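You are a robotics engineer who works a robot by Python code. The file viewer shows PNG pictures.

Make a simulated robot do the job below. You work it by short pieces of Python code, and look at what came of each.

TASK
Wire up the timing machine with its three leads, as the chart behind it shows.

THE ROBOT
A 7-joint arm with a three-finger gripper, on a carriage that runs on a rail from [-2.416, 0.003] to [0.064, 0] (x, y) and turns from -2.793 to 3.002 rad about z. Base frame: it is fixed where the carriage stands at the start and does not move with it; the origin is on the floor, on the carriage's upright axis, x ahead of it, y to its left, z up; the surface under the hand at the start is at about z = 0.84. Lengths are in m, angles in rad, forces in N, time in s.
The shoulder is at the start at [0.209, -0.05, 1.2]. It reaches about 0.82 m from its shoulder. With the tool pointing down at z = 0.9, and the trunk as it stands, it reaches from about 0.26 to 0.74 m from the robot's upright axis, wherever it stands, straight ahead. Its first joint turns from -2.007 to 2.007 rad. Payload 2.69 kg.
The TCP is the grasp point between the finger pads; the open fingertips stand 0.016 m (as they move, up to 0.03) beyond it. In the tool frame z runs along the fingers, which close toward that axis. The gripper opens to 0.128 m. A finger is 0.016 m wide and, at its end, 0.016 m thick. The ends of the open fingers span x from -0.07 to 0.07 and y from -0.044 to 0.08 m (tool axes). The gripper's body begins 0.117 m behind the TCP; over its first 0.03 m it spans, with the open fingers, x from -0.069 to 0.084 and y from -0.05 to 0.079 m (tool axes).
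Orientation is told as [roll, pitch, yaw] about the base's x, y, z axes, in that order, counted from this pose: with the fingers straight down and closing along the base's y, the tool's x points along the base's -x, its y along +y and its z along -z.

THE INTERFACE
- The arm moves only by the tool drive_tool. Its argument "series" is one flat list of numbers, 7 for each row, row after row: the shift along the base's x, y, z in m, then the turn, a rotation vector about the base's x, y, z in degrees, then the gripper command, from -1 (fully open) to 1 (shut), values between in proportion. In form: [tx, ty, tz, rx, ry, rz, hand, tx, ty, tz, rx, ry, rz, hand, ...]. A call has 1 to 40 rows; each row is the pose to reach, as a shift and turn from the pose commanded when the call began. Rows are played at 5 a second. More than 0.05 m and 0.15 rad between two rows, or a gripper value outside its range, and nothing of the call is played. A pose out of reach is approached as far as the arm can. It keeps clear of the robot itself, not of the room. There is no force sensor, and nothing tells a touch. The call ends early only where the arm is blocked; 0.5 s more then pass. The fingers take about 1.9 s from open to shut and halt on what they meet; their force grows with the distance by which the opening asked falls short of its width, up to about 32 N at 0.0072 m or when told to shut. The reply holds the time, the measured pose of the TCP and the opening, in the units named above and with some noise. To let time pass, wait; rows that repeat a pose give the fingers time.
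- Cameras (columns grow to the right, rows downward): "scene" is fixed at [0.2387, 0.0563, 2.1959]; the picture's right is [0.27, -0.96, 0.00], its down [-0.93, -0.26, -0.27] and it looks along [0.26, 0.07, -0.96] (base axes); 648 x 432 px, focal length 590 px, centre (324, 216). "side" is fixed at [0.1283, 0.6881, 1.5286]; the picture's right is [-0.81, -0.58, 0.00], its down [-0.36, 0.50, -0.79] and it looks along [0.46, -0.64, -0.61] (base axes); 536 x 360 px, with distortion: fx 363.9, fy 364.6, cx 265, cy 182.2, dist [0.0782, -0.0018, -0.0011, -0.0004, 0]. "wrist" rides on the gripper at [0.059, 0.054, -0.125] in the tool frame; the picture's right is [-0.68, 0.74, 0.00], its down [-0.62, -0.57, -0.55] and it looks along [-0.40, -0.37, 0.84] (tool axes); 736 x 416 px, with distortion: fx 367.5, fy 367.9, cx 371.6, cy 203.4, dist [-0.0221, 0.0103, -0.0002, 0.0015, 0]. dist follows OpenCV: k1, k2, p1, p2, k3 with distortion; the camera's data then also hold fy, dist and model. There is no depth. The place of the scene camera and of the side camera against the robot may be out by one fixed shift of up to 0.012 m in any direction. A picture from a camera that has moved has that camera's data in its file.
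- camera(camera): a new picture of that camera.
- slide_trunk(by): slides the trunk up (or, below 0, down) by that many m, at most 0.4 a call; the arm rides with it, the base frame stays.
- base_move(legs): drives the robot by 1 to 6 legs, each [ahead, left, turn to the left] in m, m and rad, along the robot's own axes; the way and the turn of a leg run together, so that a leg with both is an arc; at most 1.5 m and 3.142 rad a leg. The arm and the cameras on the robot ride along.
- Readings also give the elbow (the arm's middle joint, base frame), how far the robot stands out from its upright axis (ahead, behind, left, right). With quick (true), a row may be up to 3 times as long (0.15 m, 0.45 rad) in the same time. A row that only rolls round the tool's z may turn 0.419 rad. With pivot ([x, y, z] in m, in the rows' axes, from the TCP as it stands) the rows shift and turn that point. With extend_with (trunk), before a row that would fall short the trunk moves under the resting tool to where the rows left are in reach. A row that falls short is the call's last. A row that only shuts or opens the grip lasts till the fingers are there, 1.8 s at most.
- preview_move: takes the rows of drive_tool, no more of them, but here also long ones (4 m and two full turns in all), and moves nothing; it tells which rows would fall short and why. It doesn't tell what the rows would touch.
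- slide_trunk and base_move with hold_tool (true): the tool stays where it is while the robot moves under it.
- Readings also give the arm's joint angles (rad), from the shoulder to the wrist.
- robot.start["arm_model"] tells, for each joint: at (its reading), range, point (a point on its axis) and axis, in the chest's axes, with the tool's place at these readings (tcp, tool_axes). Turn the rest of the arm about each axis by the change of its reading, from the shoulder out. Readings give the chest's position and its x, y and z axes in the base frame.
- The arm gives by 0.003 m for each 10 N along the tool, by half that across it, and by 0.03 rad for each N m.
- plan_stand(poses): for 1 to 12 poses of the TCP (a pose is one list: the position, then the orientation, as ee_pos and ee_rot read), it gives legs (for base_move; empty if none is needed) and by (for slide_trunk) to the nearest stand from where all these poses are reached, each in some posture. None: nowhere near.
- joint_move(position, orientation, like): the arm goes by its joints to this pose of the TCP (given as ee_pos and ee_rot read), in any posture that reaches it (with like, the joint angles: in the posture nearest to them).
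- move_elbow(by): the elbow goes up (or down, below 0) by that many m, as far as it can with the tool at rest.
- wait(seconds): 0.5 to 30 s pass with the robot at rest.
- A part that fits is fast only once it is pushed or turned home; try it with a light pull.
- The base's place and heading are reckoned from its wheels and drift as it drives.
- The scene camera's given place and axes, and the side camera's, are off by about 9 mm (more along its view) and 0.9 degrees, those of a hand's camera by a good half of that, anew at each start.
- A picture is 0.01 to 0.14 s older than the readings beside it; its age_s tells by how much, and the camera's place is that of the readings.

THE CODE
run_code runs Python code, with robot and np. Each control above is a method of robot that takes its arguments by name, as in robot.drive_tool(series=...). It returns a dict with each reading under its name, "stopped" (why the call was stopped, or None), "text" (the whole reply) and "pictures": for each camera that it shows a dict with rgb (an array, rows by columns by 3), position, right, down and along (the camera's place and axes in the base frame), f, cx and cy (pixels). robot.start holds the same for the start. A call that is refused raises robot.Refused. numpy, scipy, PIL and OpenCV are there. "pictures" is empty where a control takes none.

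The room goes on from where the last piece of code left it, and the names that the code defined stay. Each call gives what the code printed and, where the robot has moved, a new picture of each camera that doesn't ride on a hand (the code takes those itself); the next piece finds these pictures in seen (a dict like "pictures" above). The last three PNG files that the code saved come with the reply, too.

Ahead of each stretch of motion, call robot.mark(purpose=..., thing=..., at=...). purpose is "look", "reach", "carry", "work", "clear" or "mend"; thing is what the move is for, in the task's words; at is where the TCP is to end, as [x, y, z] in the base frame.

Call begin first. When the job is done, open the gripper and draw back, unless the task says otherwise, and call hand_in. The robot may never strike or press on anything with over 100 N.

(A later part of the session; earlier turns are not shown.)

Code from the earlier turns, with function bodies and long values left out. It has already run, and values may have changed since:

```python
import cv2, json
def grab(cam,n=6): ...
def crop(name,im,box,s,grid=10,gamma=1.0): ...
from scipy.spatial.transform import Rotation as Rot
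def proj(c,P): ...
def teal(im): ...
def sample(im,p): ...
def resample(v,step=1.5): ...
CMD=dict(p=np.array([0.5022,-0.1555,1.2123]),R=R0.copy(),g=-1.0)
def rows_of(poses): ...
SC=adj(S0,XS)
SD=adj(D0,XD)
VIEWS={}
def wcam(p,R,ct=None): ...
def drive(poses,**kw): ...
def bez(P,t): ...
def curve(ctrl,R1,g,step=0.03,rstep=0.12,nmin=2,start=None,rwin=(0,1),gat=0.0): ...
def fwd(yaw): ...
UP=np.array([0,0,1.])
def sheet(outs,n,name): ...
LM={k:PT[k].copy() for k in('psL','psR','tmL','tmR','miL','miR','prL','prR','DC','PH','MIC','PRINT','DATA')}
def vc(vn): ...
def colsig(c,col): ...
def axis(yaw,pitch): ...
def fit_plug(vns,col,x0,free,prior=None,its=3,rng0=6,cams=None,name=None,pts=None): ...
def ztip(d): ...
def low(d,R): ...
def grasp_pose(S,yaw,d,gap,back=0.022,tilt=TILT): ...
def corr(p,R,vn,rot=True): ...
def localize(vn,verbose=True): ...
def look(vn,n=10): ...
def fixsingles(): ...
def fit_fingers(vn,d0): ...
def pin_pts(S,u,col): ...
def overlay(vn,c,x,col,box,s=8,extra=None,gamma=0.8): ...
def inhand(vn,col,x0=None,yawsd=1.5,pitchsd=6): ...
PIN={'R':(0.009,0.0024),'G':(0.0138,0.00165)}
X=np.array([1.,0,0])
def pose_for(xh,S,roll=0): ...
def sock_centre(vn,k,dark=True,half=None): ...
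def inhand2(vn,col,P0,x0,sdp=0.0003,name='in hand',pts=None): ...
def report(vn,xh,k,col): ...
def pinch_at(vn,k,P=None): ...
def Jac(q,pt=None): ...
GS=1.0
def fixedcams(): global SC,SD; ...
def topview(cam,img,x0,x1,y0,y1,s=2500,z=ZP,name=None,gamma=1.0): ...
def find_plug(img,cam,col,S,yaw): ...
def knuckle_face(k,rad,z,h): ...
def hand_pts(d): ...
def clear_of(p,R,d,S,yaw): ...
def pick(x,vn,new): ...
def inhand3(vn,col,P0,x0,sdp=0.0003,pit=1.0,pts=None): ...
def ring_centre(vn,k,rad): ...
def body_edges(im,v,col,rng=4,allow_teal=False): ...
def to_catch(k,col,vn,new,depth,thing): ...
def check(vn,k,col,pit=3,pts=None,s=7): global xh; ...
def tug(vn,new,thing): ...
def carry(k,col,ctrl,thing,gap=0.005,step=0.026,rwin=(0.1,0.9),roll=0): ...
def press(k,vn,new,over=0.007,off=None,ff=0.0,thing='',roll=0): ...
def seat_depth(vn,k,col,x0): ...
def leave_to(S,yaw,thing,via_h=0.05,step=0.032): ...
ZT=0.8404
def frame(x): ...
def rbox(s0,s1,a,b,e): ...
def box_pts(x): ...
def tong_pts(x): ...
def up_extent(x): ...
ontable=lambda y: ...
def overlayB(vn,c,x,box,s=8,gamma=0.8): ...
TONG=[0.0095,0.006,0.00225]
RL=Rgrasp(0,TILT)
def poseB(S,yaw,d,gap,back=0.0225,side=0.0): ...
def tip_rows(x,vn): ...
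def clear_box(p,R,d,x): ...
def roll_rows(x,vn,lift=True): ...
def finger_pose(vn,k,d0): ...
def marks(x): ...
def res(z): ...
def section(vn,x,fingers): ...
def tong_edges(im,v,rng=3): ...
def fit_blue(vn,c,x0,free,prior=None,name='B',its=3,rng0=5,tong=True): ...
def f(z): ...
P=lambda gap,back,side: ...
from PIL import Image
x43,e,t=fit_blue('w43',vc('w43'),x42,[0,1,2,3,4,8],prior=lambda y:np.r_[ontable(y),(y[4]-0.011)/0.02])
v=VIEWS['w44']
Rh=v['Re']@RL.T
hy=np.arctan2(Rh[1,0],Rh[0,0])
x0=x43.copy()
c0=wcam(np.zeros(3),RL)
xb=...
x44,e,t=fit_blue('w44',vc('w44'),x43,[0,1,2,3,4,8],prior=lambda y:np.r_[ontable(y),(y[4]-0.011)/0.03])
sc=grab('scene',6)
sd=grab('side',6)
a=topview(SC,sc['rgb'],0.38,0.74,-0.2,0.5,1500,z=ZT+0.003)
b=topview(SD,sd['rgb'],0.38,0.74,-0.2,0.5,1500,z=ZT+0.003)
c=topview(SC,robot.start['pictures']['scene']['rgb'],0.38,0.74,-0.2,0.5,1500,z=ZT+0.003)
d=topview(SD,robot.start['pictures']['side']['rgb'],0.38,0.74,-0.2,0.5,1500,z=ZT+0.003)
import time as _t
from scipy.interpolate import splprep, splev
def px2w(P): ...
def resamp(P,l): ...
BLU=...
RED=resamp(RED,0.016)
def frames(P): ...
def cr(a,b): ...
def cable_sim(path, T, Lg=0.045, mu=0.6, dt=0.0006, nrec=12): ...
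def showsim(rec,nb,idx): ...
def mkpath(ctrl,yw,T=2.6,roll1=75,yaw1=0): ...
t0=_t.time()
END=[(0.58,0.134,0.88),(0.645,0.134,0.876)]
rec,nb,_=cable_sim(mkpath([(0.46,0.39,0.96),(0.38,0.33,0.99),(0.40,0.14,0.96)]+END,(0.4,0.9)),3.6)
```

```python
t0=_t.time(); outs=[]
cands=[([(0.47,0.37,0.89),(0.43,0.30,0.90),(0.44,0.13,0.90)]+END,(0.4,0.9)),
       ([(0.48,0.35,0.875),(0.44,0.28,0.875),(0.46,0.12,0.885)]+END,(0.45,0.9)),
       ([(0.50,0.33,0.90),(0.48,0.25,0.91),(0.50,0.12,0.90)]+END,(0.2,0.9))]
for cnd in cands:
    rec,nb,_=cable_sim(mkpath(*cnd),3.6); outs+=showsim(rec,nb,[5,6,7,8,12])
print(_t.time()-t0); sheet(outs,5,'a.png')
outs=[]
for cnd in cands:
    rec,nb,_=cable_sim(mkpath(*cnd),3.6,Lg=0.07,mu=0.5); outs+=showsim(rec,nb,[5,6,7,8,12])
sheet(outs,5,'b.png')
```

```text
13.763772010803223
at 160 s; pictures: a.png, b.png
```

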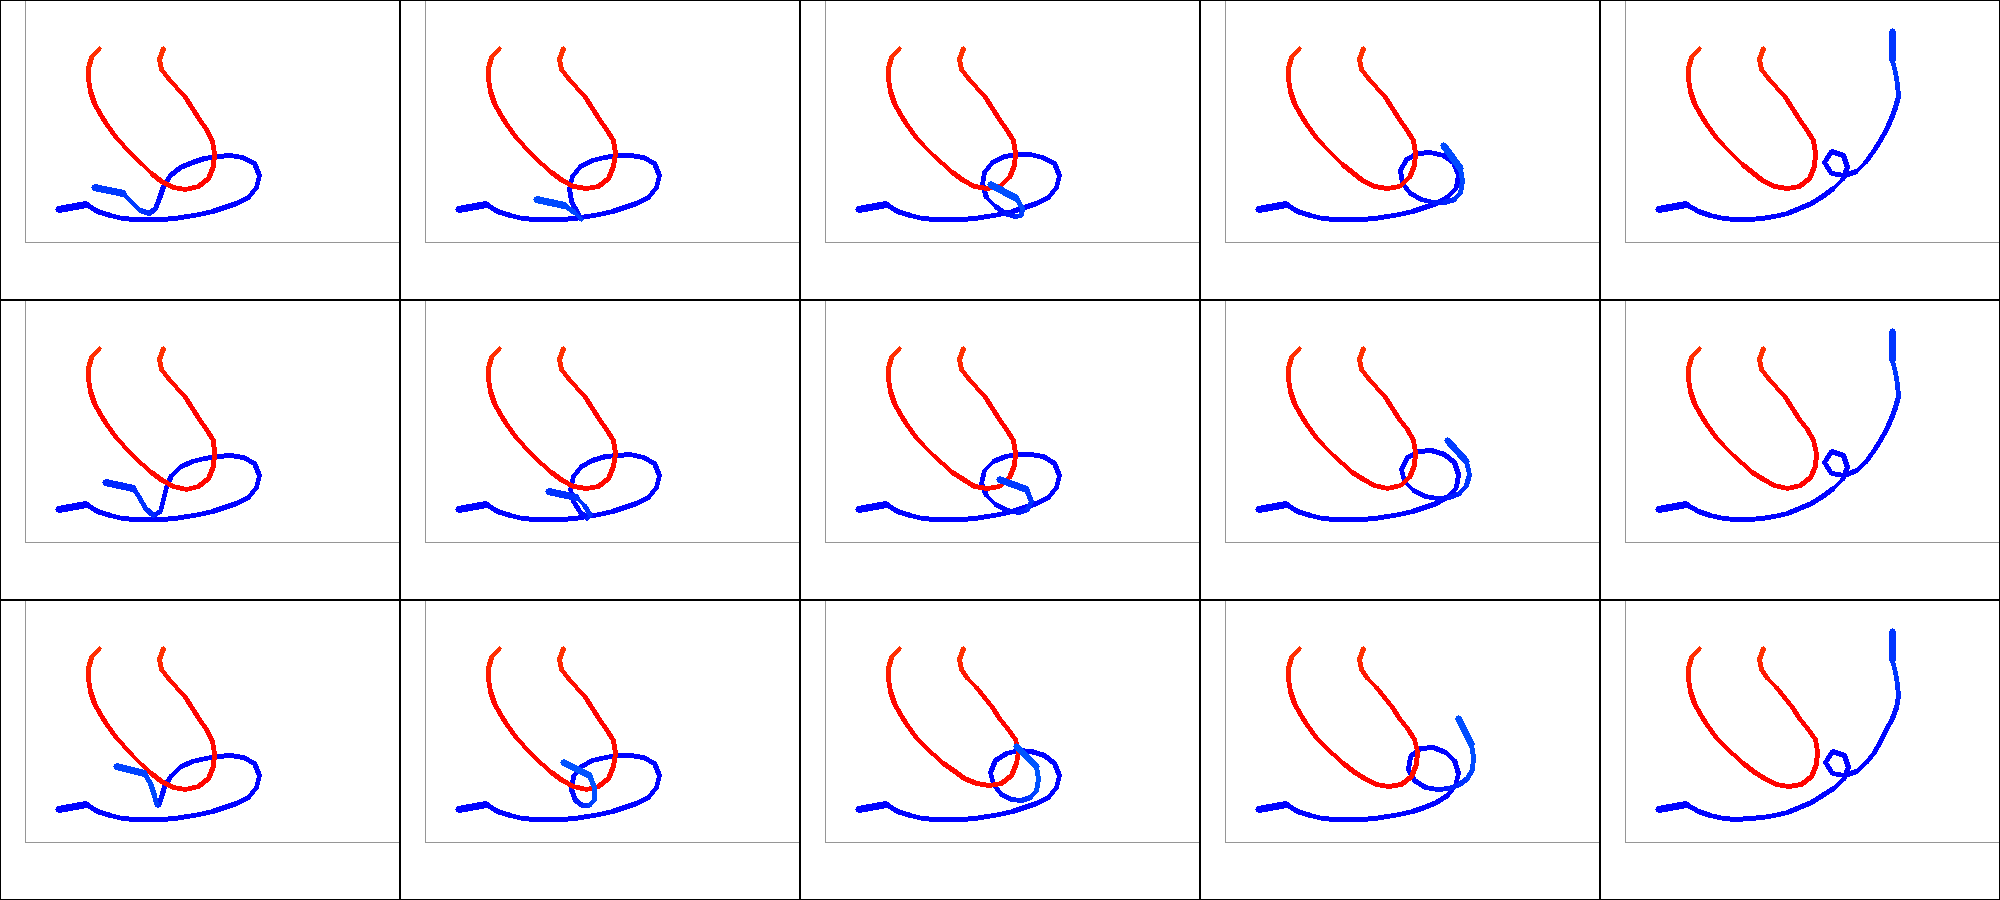

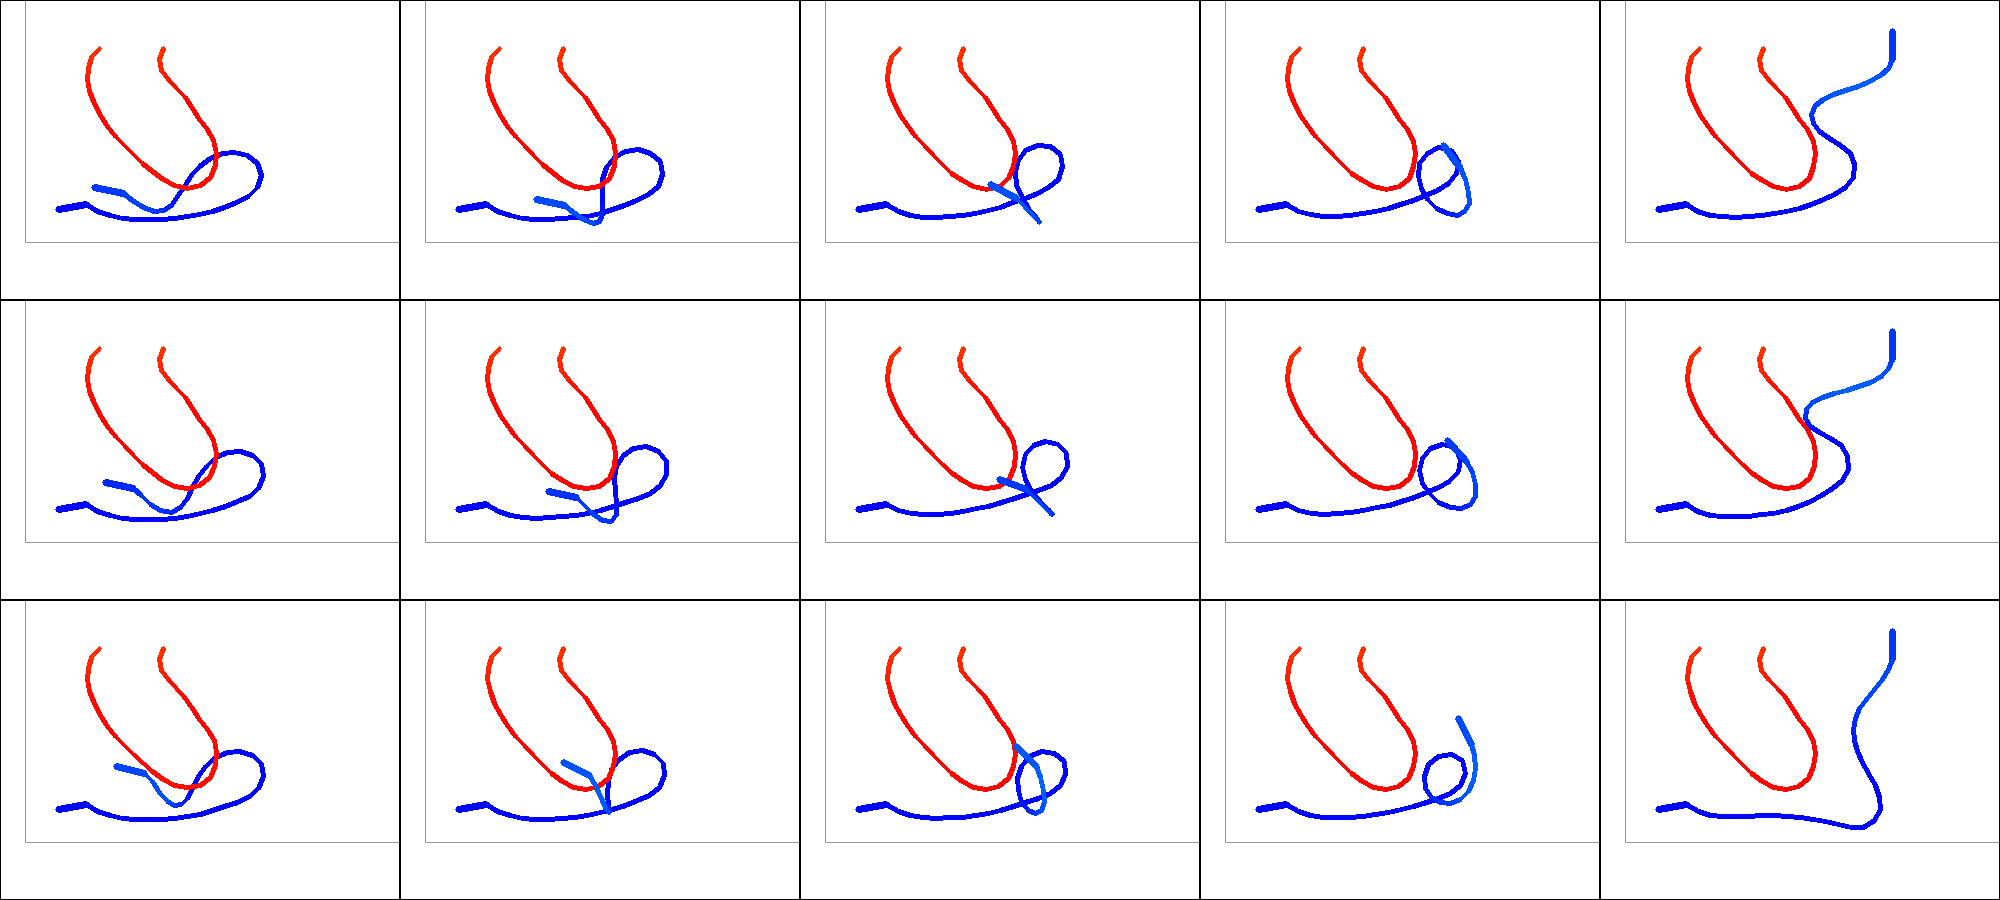

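```python
xh=xb.copy(); xh[:3]=[0.0382,-0.0017,-0.0226]; xh[3]=np.radians(-4.0); xh[4]=0.004; xh[8]=np.radians(165); ROLL=np.pi-xh[8]
p,R=pose_for(xh,LM['PRINT'],ROLL); H=p+hand_pts(0.0185)@R.T
i=H[:,0].argmax(); print('foremost hand point',H[i],'gap to panel',LM['PRINT'][0]-H[i,0])
for z0 in (0.91,0.92,0.93,0.94): m=H[:,2]>z0; print(z0,np.round(LM['PRINT'][0]-H[m,0].max(),4))
print('leftmost near MIC plug',H[(H[:,0]>0.64)&(H[:,2]<0.89),1].max())
def panel_view(vn,y0,y1,z0,z1,s=5000,x=0.6989,gamma=0.8):
    Y,Z=np.meshgrid(np.arange(y1,y0,-1/s),np.arange(z1,z0,-1/s)); q=proj(vc(vn),np.stack([np.full(Y.size,x),Y.ravel(),Z.ravel()],1)).astype(np.float32).reshape(Y.shape+(2,))
    o=cv2.remap(np.asarray(VIEWS[vn]['rgb'],np.float32),q[...,0],q[...,1],cv2.INTER_CUBIC); o=np.ascontiguousarray((255*(np.clip(o,0,255)/255)**gamma).astype(np.uint8))
    st=0.01 if s<15000 else 0.005
    for y in np.arange(np.ceil(y0/st)*st,y1,st): u=int((y1-y)*s); cv2.line(o,(u,0),(u,8),(255,0,0)); cv2.putText(o,'%.0f'%(y*1e3),(u-12,20),0,0.38,(255,0,0))
    for z in np.arange(np.ceil(z0/st)*st,z1,st): u=int((z1-z)*s); cv2.line(o,(0,u),(8,u),(255,0,0)); cv2.putText(o,'%.0f'%(z*1e3),(10,u+4),0,0.38,(255,0,0))
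    return o
print([(k,np.round(w['pe'],3).tolist()) for k,w in VIEWS.items() if 'pe' in w and w['pe'][0]>0.58 and 0<w['pe'][1]<0.22])
ks=[k for k,w in VIEWS.items() if 'pe' in w and w['pe'][0]>0.58 and 0<w['pe'][1]<0.22]
sheet([panel_view(k,0.10,0.21,0.84,0.99) for k in (ks[0],ks[-1])],2,'a.png')
```

```text
foremost hand point [0.6976 0.1261 0.9046] gap to panel 0.0013252341240604926
0.91 0.0079
0.92 0.0259
0.93 0.0311
0.94 0.059
leftmost near MIC plug 0.1566453113850839
[('w3', [0.586, 0.055, 0.872]), ('w4', [0.584, 0.054, 0.869]), ('w24', [0.642, 0.025, 0.899]), ('w25', [0.651, 0.025, 0.899]), ('w26', [0.661, 0.025, 0.899]), ('w27', [0.661, 0.025, 0.899]), ('w30', [0.642, 0.187, 0.898]), ('w31', [0.651, 0.187, 0.899]), ('w32', [0.662, 0.187, 0.899]), ('w33', [0.662, 0.187, 0.899])]
at 160 s; pictures: a.png
```

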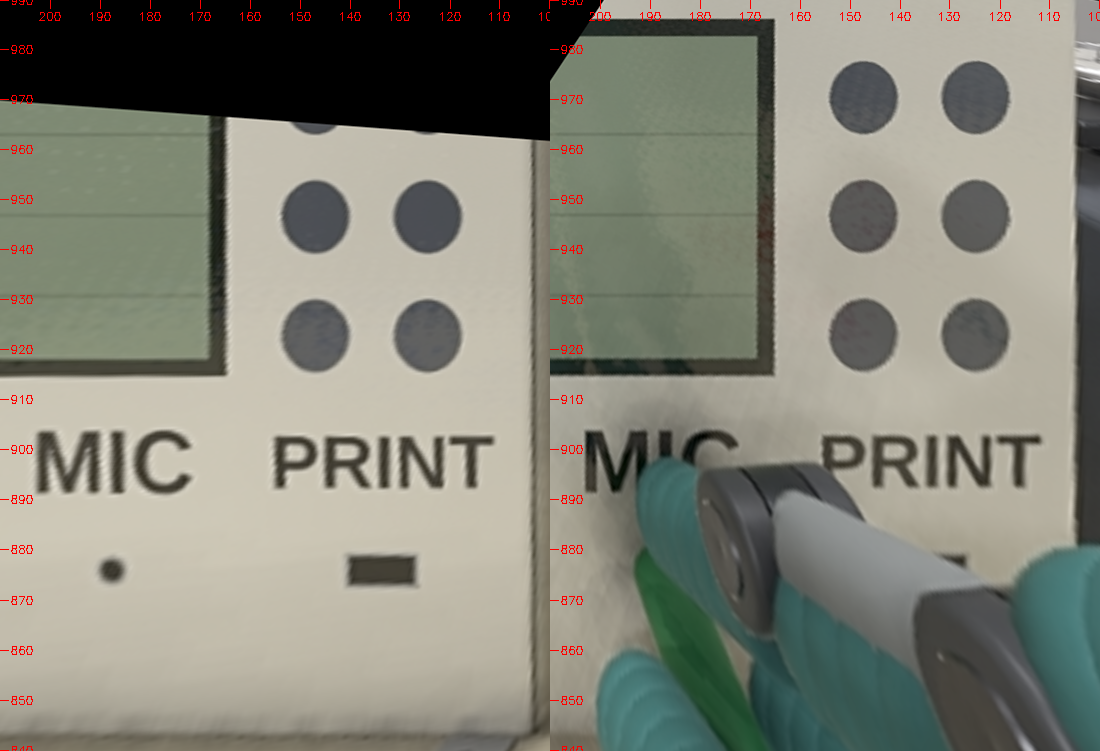

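```python
p,R=pose_for(xh,LM['PRINT']-X*(PIN['B'][0]+0.006),ROLL); p=p-[0,0.0002,0.0003]; pa=p-X*0.016
ctrl=[[0.505,0.38,0.925],[0.455,0.35,0.93],[0.44,0.27,0.935],[0.48,0.12,0.935],pa+[-0.045,0,0.006],pa]
rows=curve([np.array(c) for c in ctrl],R,GS,step=0.028,rstep=0.12,rwin=(0.35,0.88))+[(pa+X*0.007,R,GS),(pa+X*0.0125,R,GS),(p,R,GS)]
t=robot.preview_move(series=rows_of(rows))['text']; print(len(rows),t)
print(np.round(np.array([r[0] for r in rows]),3))
```

```text
30 every row is in reach
[[0.521 0.384 0.873]
 [0.518 0.383 0.88 ]
 [0.514 0.381 0.888]
 [0.508 0.377 0.897]
 [0.5   0.37  0.905]
 [0.492 0.361 0.912]
 [0.485 0.349 0.917]
 [0.479 0.334 0.922]
 [0.475 0.317 0.925]
 [0.473 0.299 0.927]
 [0.473 0.28  0.928]
 [0.475 0.26  0.928]
 [0.479 0.241 0.928]
 [0.486 0.222 0.927]
 [0.494 0.204 0.926]
 [0.504 0.187 0.924]
 [0.516 0.172 0.922]
 [0.529 0.159 0.919]
 [0.543 0.149 0.916]
 [0.557 0.141 0.913]
 [0.571 0.135 0.909]
 [0.584 0.131 0.906]
 [0.596 0.128 0.904]
 [0.607 0.127 0.901]
 [0.616 0.127 0.9  ]
 [0.623 0.127 0.898]
 [0.629 0.127 0.897]
 [0.636 0.127 0.897]
 [0.642 0.127 0.897]
 [0.645 0.127 0.897]]
at 162 s; pictures: scene, side
```

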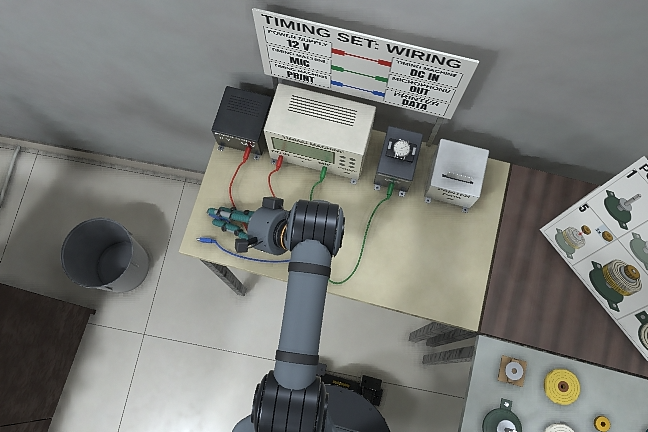

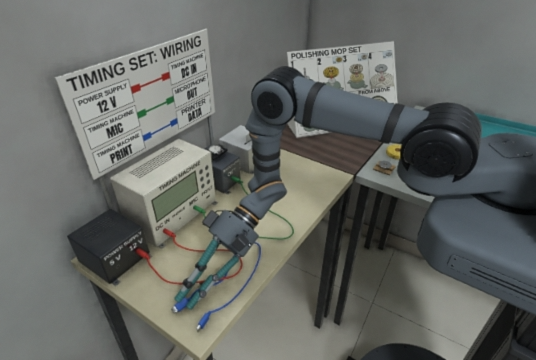

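```python
robot.mark(purpose='carry',thing='blue lead, plug for PRINT',at=[float(a) for a in pose_for(xh,LM['PRINT'],ROLL)[0]])
drive(rows); look('w45')
Image.fromarray(np.clip(VIEWS['w45']['rgb'],0,255).astype(np.uint8)).resize((1472,832),Image.LANCZOS).save('a.png')
c0=wcam(np.zeros(3),RL)
Image.fromarray(overlayB('w45',c0,xh,(320,100,430,230),8)).save('b.png')
sd=grab('side',6); Image.fromarray(np.clip(sd['rgb'],0,255).astype(np.uint8)).resize((1340,900),Image.LANCZOS).save('c.png')
```

```text
t 168.2 stopped None pos [0.6447 0.1271 0.8975] err mm [-0.61  0.42  0.11] rot err deg [-0.08 -0.01  0.09] open 0.0204 q [-0.956, 1.168, 1.309, 2.098, 0.082, -1.581, 2.222]
w45 61 marks rms 0.12 pe [0.6452 0.1273 0.8976] pe-cmd [-0.12  0.66  0.26] [-0.07  0.03  0.12] sd [0.05 0.03 0.06]
at 171 s; pictures: scene, side, a.png, b.png, c.png
```

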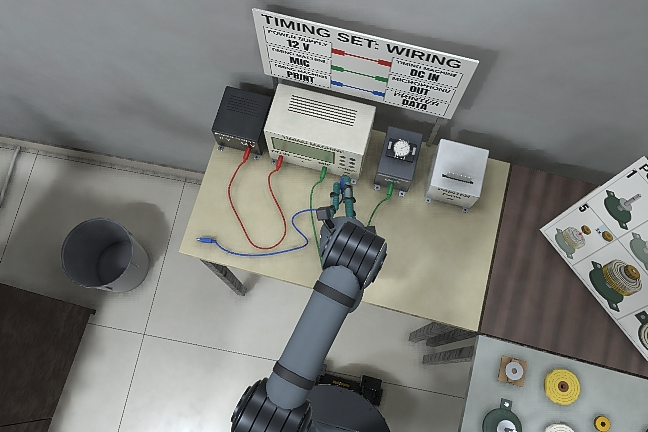

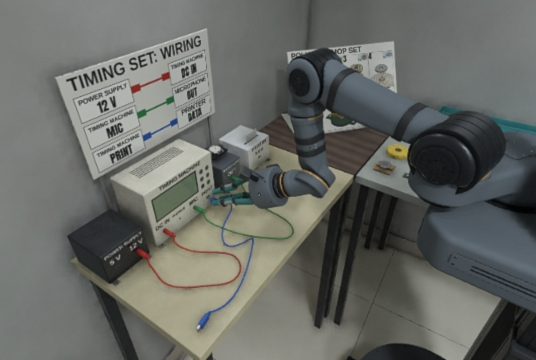

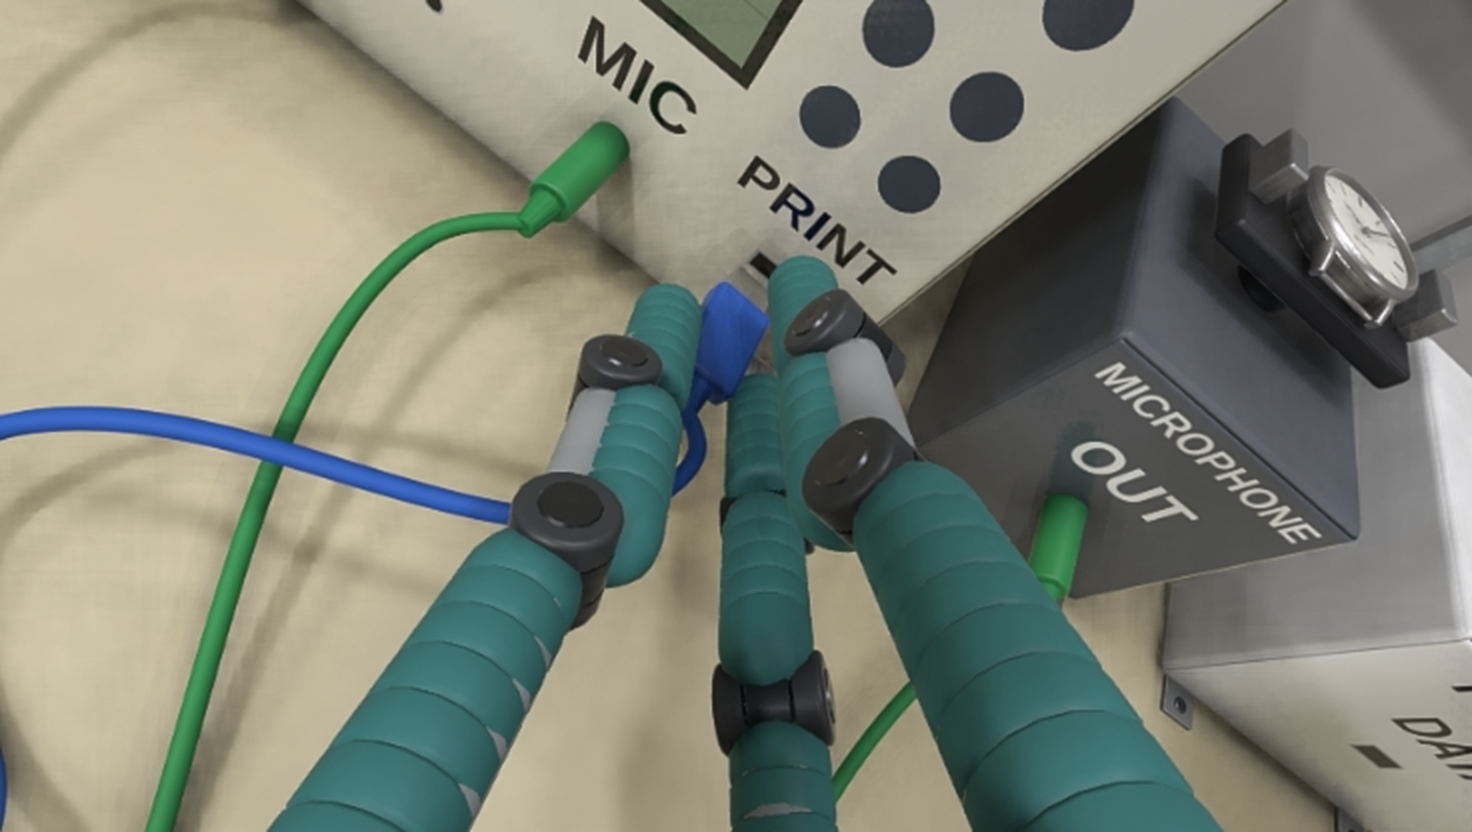

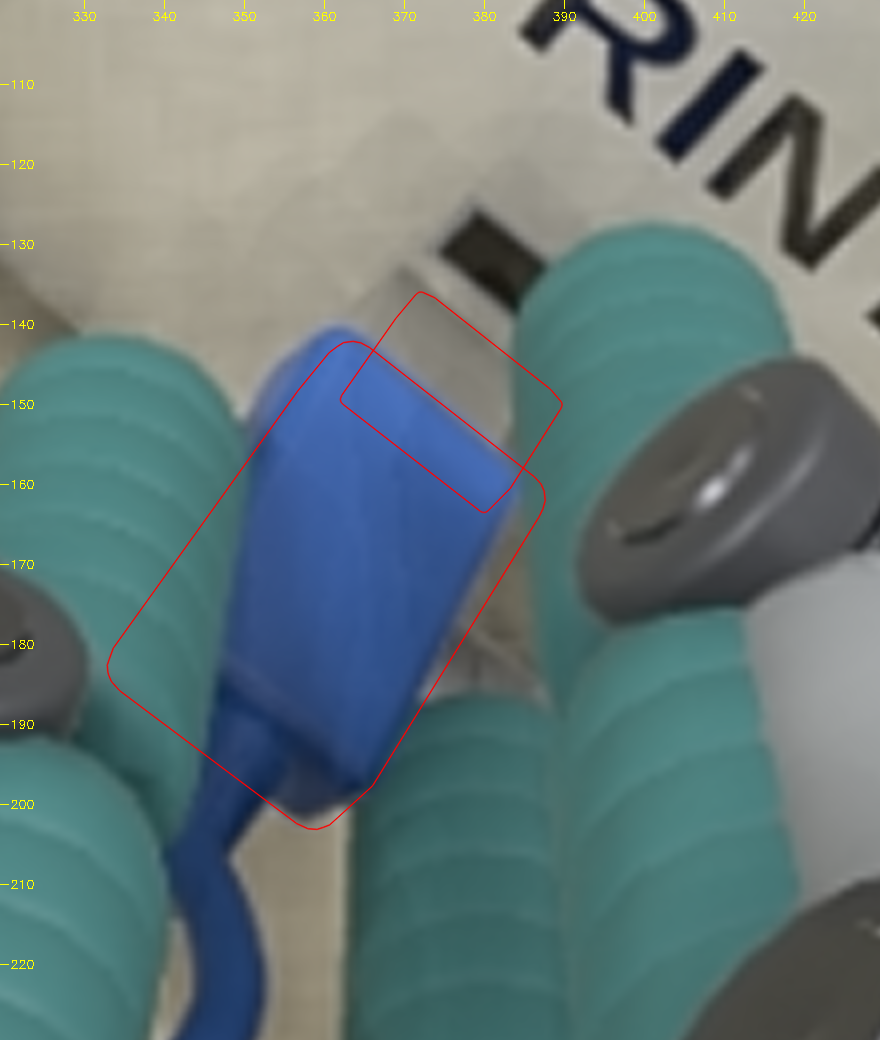

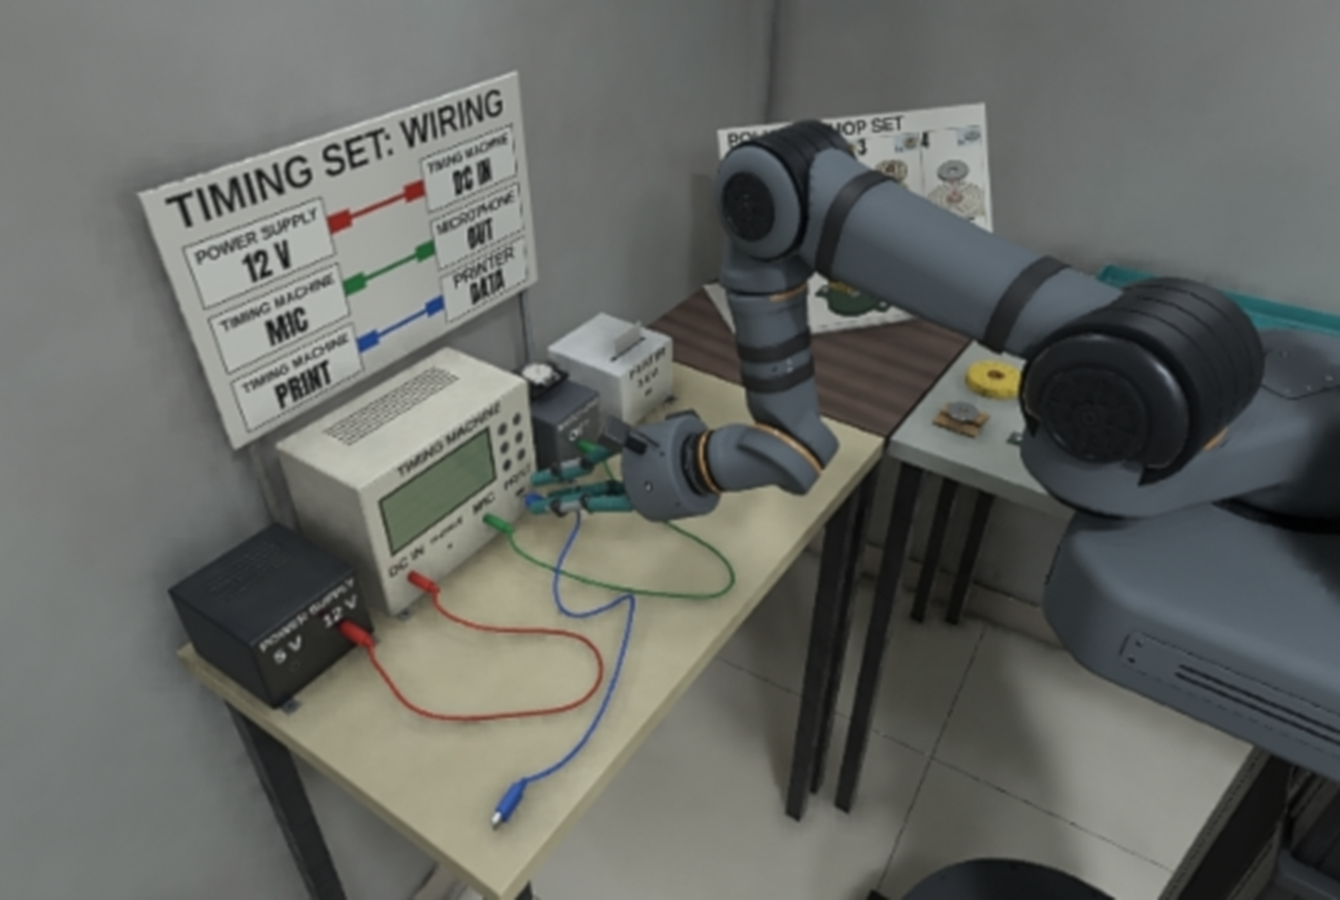

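```python
look('w46',30)
pr=lambda y:np.r_[((y[:3]-0.021*frame(y)[:,0])[1])/0.0002]
xb1,e,t=fit_blue('w46',c0,xh,[0,1,2,3,4,8],prior=pr,tong=False)
xb2,e,t=fit_blue('w46',c0,xb1,[0,1,2,3,4,8],prior=pr,rng0=3)
box=(335,118,400,212)
im=VIEWS['w46']['rgb']; st=np.clip((im-90)*2.6,0,255)
o=overlayB('w46',c0,xb2,box,10)
for P,col in((e,(255,255,0)),(t,(0,255,0))):
    for q in P: cv2.circle(o,(int((q[0]-box[0]+0.5)*10),int((q[1]-box[1]+0.5)*10)),2,col,-1)
sheet([crop(None,st,box,10),o],2,'a.png')
```

```text
w46 61 marks rms 0.12 pe [0.6451 0.1274 0.8976] pe-cmd [-0.24  0.67  0.21] [-0.07  0.04  0.13] sd [0.05 0.03 0.06]
B S [ 0.0392 -0.0003 -0.0241] yaw -0.3 pitch -1.3 roll 173.0 rms 0.16 76 0 sd [ 0.4  0.2  0.4  8.3 14.3 20. ]
B S [ 0.0392 -0.0003 -0.0241] yaw -0.2 pitch -1.0 roll 173.0 rms 0.19 76 6 sd [ 0.4  0.2  0.4  7.2 14.5 19.7]
at 175 s; pictures: a.png
```

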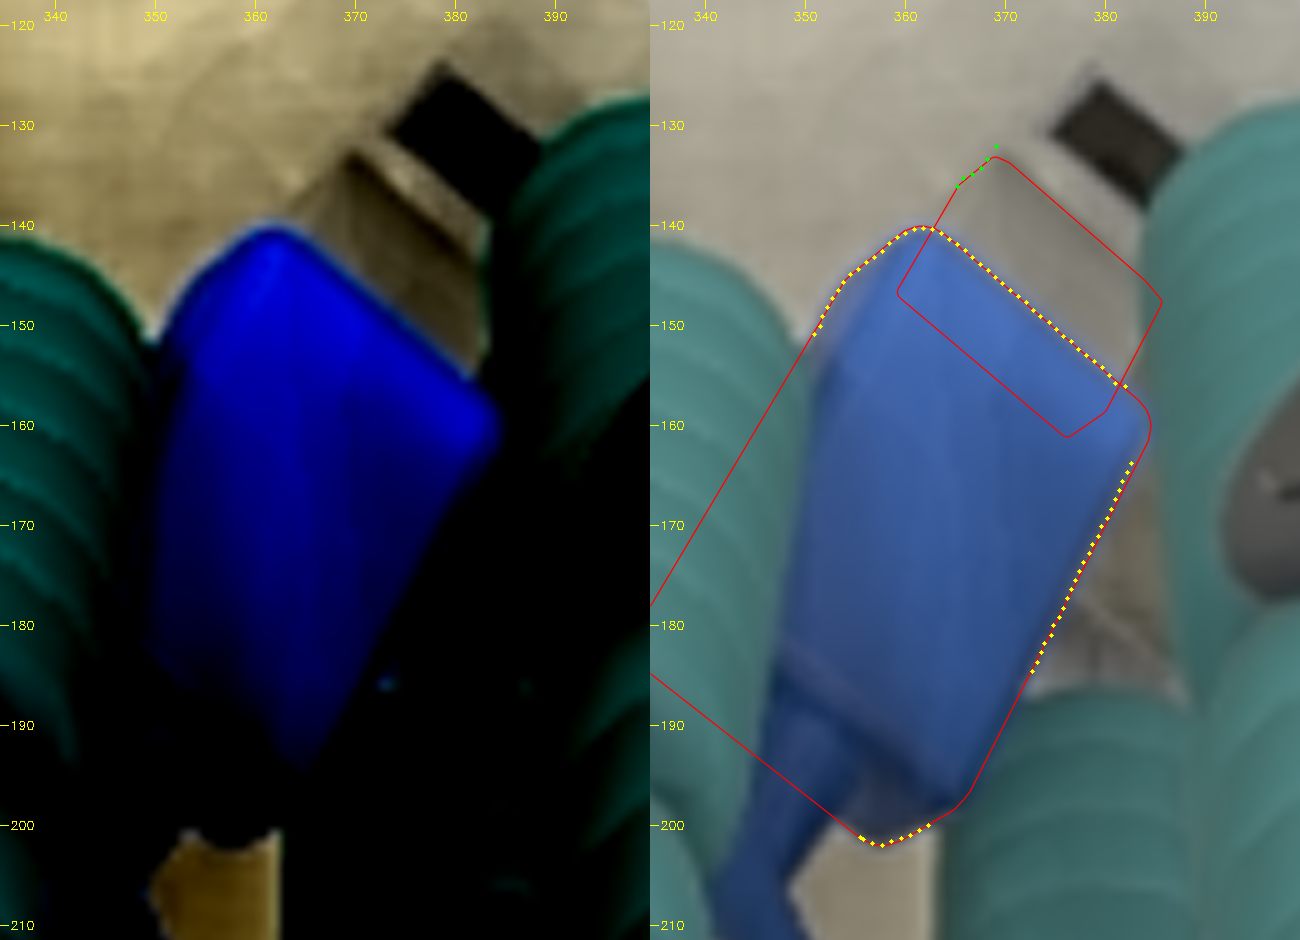

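```python
def tong_edges(im,v,rng=3):
    "outline of the grey tongue: steepest rise of brightness outward"
    p,n=resample(v,1.0); out=[]; r=min(rng,2.0); ts=np.arange(-r-1,r+1.01,0.1)
    for a,b in zip(p,n):
        cc=sample(im,a+ts[:,None]*b)
        if teal(cc).max()>9 or colsig(cc,'B').max()>0.03: continue
        g=cc.mean(1); d=g[10:]-g[:-10]; j=d.argmax()
        if d[j]<8 or j<3 or j>len(d)-4: continue
        w=np.clip(d-0.6*d[j],0,None); out.append(a+(w@ts[5:-5]/w.sum())*b)
    return np.array(out).reshape(-1,2)
def inhandB(vn,x0,tong=True,box=(335,118,400,212),pit=0.05):
    x,e,t=fit_blue(vn,c0,x0,[0,1,2,3,4,8],prior=lambda y:np.r_[((y[:3]-0.022*frame(y)[:,0])[1])/0.0002,(y[4]-x0[4])/pit],rng0=3,tong=tong)
    o=overlayB(vn,c0,x,box,10)
    for P,col in((e,(255,255,0)),(t,(0,255,0))):
        for q in P: cv2.circle(o,(int((q[0]-box[0]+0.5)*10),int((q[1]-box[1]+0.5)*10)),2,col,-1)
    sheet([crop(None,VIEWS[vn]['rgb'],box,10,gamma=0.9),o],2,'a.png'); return x
def reportB(vn,x,k):
    v=VIEWS[vn]; Rh=v['Re']@RL.T; S=v['pe']+Rh@x[:3]; F=Rh@frame(x); a=Rot.from_matrix(F).as_euler('ZYX',degrees=True)
    print('shoulder-socket',np.round((S-LM[k])*1e3,2),'tip',np.round((S+F[:,0]*TONG[0]-LM[k])*1e3,2),'yaw %.1f pitch %.1f roll %.1f'%(a[0],-a[1],a[2]%360))
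    H=v['pe']+hand_pts(0.0182)@v['Re'].T; print('top finger to panel mm %.1f'%((LM[k][0]-H[:,0].max())*1e3))
xb3=inhandB('w46',xb2); reportB('w46',xb3,'PRINT')
xb4=inhandB('w45',xb3); 
fs=[(k,finger_pose('w46',k,0.018)) for k in 'ABC']
Image.fromarray(panel_view('w46',0.118,0.150,0.862,0.890,s=25000)).save('b.png')
Image.fromarray(panel_view('w30',0.118,0.150,0.862,0.890,s=25000)).save('c.png'); print(LM['PRINT'])
```

```text
B S [ 0.0395 -0.0004 -0.0243] yaw 0.3 pitch 0.2 roll 173.5 rms 0.21 77 23 sd [ 0.6  0.3  0.6  8.5  8.9 20.6]
shoulder-socket [-14.55   2.36  -1.38] tip [-5.68  3.02 -1.22] yaw 4.3 pitch 1.0 roll 188.4
top finger to panel mm 17.3
B S [ 0.0395 -0.0003 -0.0243] yaw 0.3 pitch 0.2 roll 173.4 rms 0.21 77 23 sd [ 0.6  0.3  0.6  8.4  8.9 20.6]
A [17.9 28.8] 36
B [18.2 28.7] 33
C [18.3 28.7] 14
[0.6989 0.1337 0.876 ]
at 175 s; pictures: a.png, b.png, c.png
```

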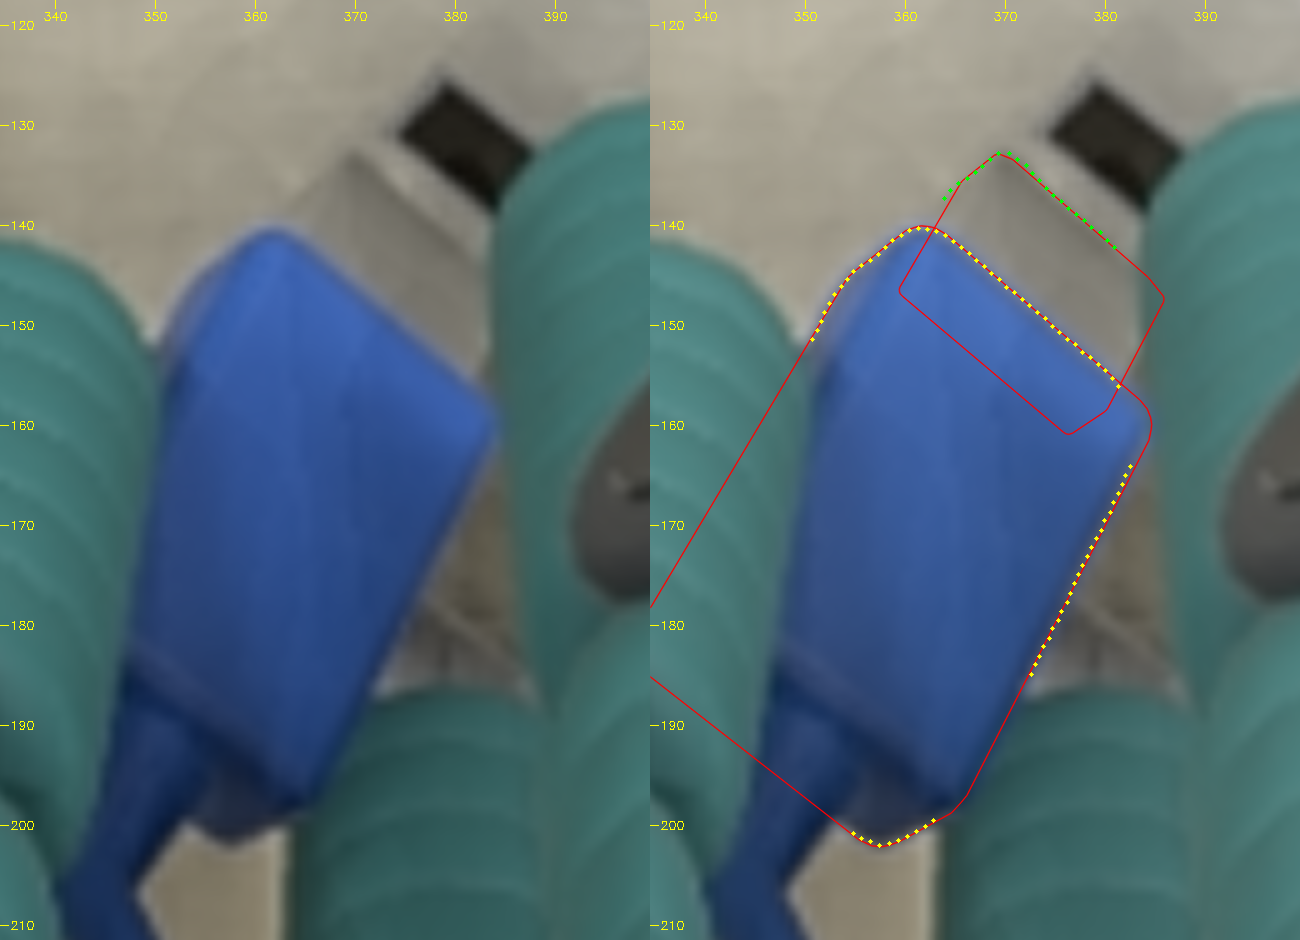

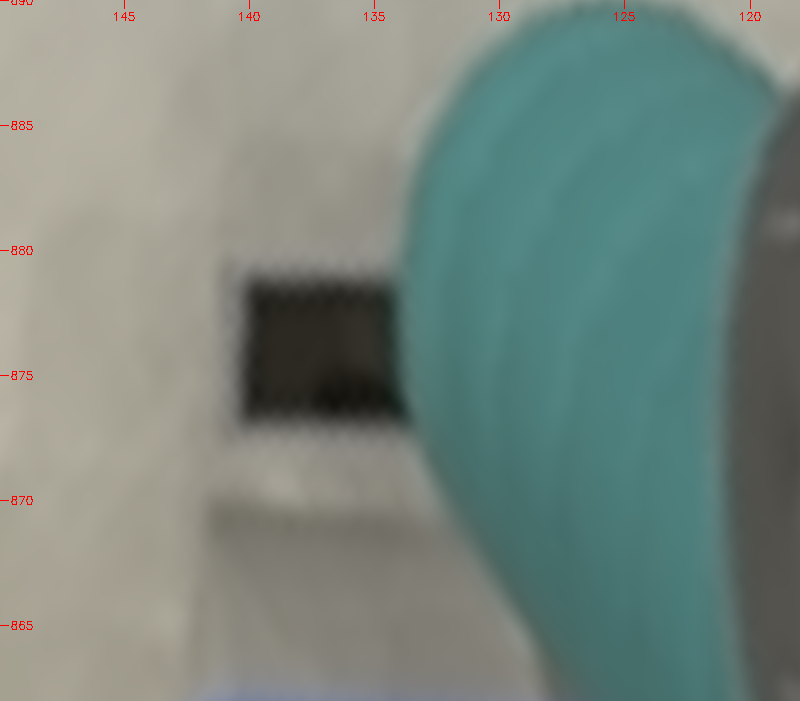

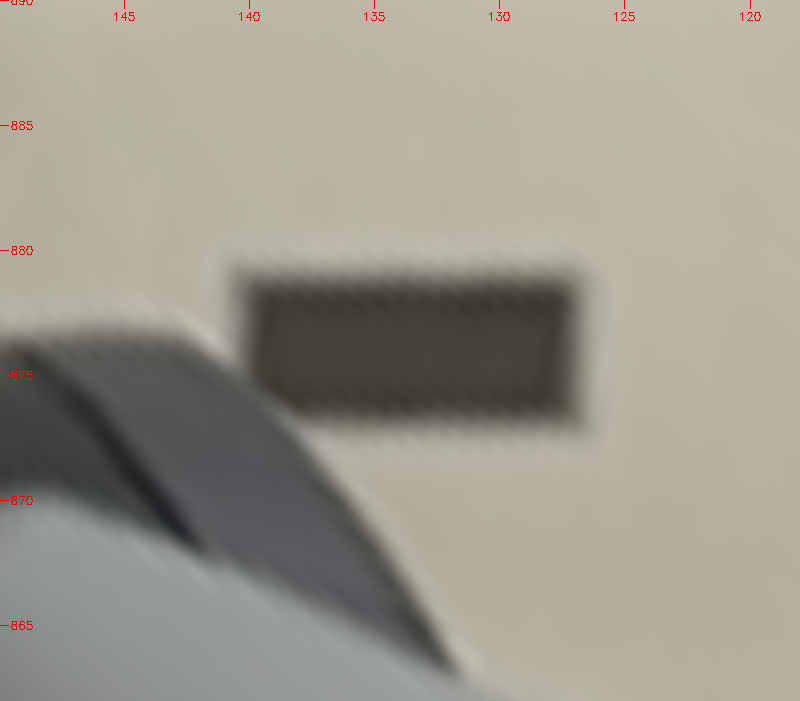

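```python
xh=xb3.copy(); xh[:3]=[0.0394,-0.0003,-0.0242]; xh[3]=0.0; xh[4]=0.0; ROLL=np.pi-xh[8]
p,R=pose_for(xh,LM['PRINT']-X*(TONG[0]+0.0012),ROLL); pc,Rc=corr(p,R,'w46'); print(np.round((pc-CMD['p'])*1e3,1))
robot.mark(purpose='work',thing='blue plug into PRINT',at=[float(a) for a in pose_for(xh,LM['PRINT'],ROLL)[0]])
drive(curve([pc-X*0.003,pc],Rc,GS,step=0.003,rstep=0.06))
look('w47',16); xb=inhandB('w47',xh); reportB('w47',xb,'PRINT'); reportB('w47',xh,'PRINT')
```

```text
[4.4 3.9 2.4]
t 175.8 stopped None pos [0.6498 0.1302 0.9007] err mm [ 0.11 -0.37  0.88] rot err deg [0.2  0.1  0.01] open 0.0204 q [-1.044, 1.126, 1.271, 2.084, 0.302, -1.499, 2.112]
w47 82 marks rms 0.10 pe [0.6503 0.1309 0.9003] pe-cmd [0.6  0.3  0.47] [0.26 0.05 0.09] sd [0.05 0.02 0.05]
B S [ 0.0394 -0.0002 -0.0243] yaw 0.7 pitch -1.0 roll 174.0 rms 0.44 77 6 sd [ 0.7  0.3  0.7 12.4 18.  22.9]
shoulder-socket [-9.29 -0.13  0.16] tip [-0.39 -0.01  0.02] yaw 0.8 pitch -0.9 roll 180.9
top finger to panel mm 12.0
shoulder-socket [-9.26 -0.26  0.26] tip [-0.36 -0.27  0.26] yaw -0.0 pitch -0.0 roll 180.3
top finger to panel mm 12.0
at 177 s; pictures: scene, side, a.png
```

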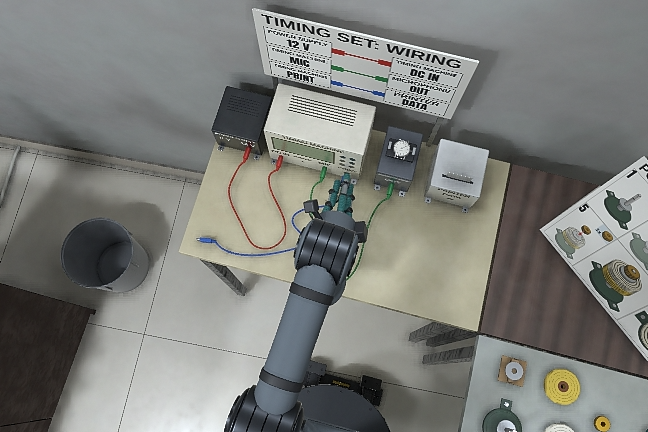

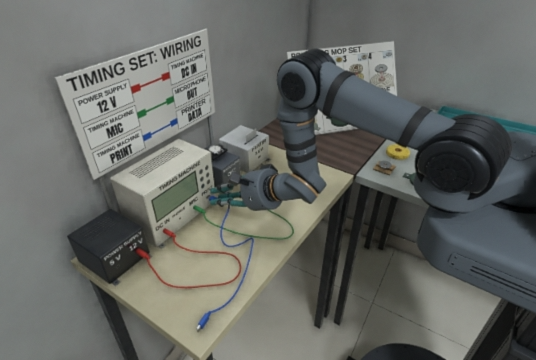

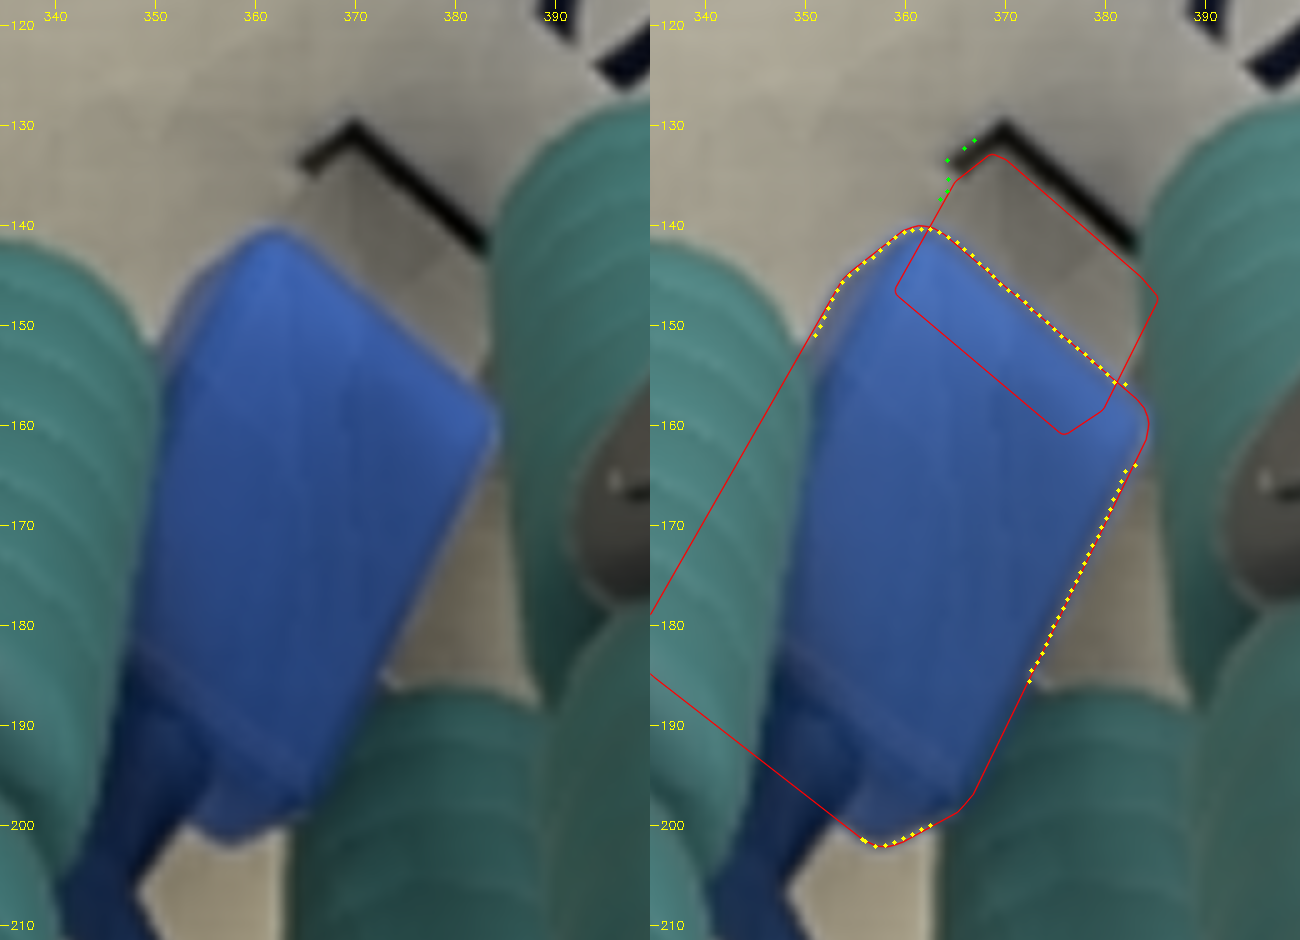

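```python
p0=CMD['p'].copy(); Rc=CMD['R']
drive([(p0+np.array([0.0025,0.0002,-0.0001]),Rc,GS),(p0+np.array([0.0052,0.0002,-0.0002]),Rc,GS)])
look('w48',16); xb=inhandB('w48',xh,tong=False); reportB('w48',xb,'PRINT'); reportB('w48',xh,'PRINT')
```

```text
t 179.4 stopped None pos [0.6526 0.1304 0.8995] err mm [-2.29 -0.37 -0.12] rot err deg [ 0.32 -0.07  0.1 ] open 0.0204 q [-1.038, 1.115, 1.274, 2.072, 0.298, -1.491, 2.11]
w48 84 marks rms 0.11 pe [0.6529 0.1313 0.9   ] pe-cmd [-1.97  0.49  0.41] [ 0.28 -0.01  0.15] sd [0.05 0.02 0.05]
B S [ 0.0392 -0.0003 -0.024 ] yaw -0.4 pitch -1.0 roll 173.5 rms 0.17 76 0 sd [ 0.3  0.2  0.4  7.7 13.6 19.4]
shoulder-socket [-6.83  0.19  0.25] tip [2.07 0.16 0.1 ] yaw -0.2 pitch -1.0 roll 180.4
top finger to panel mm 9.4
shoulder-socket [-6.6   0.18  0.04] tip [2.29 0.18 0.05] yaw 0.0 pitch 0.0 roll 180.4
top finger to panel mm 9.4
at 180 s; pictures: scene, side, a.png
```

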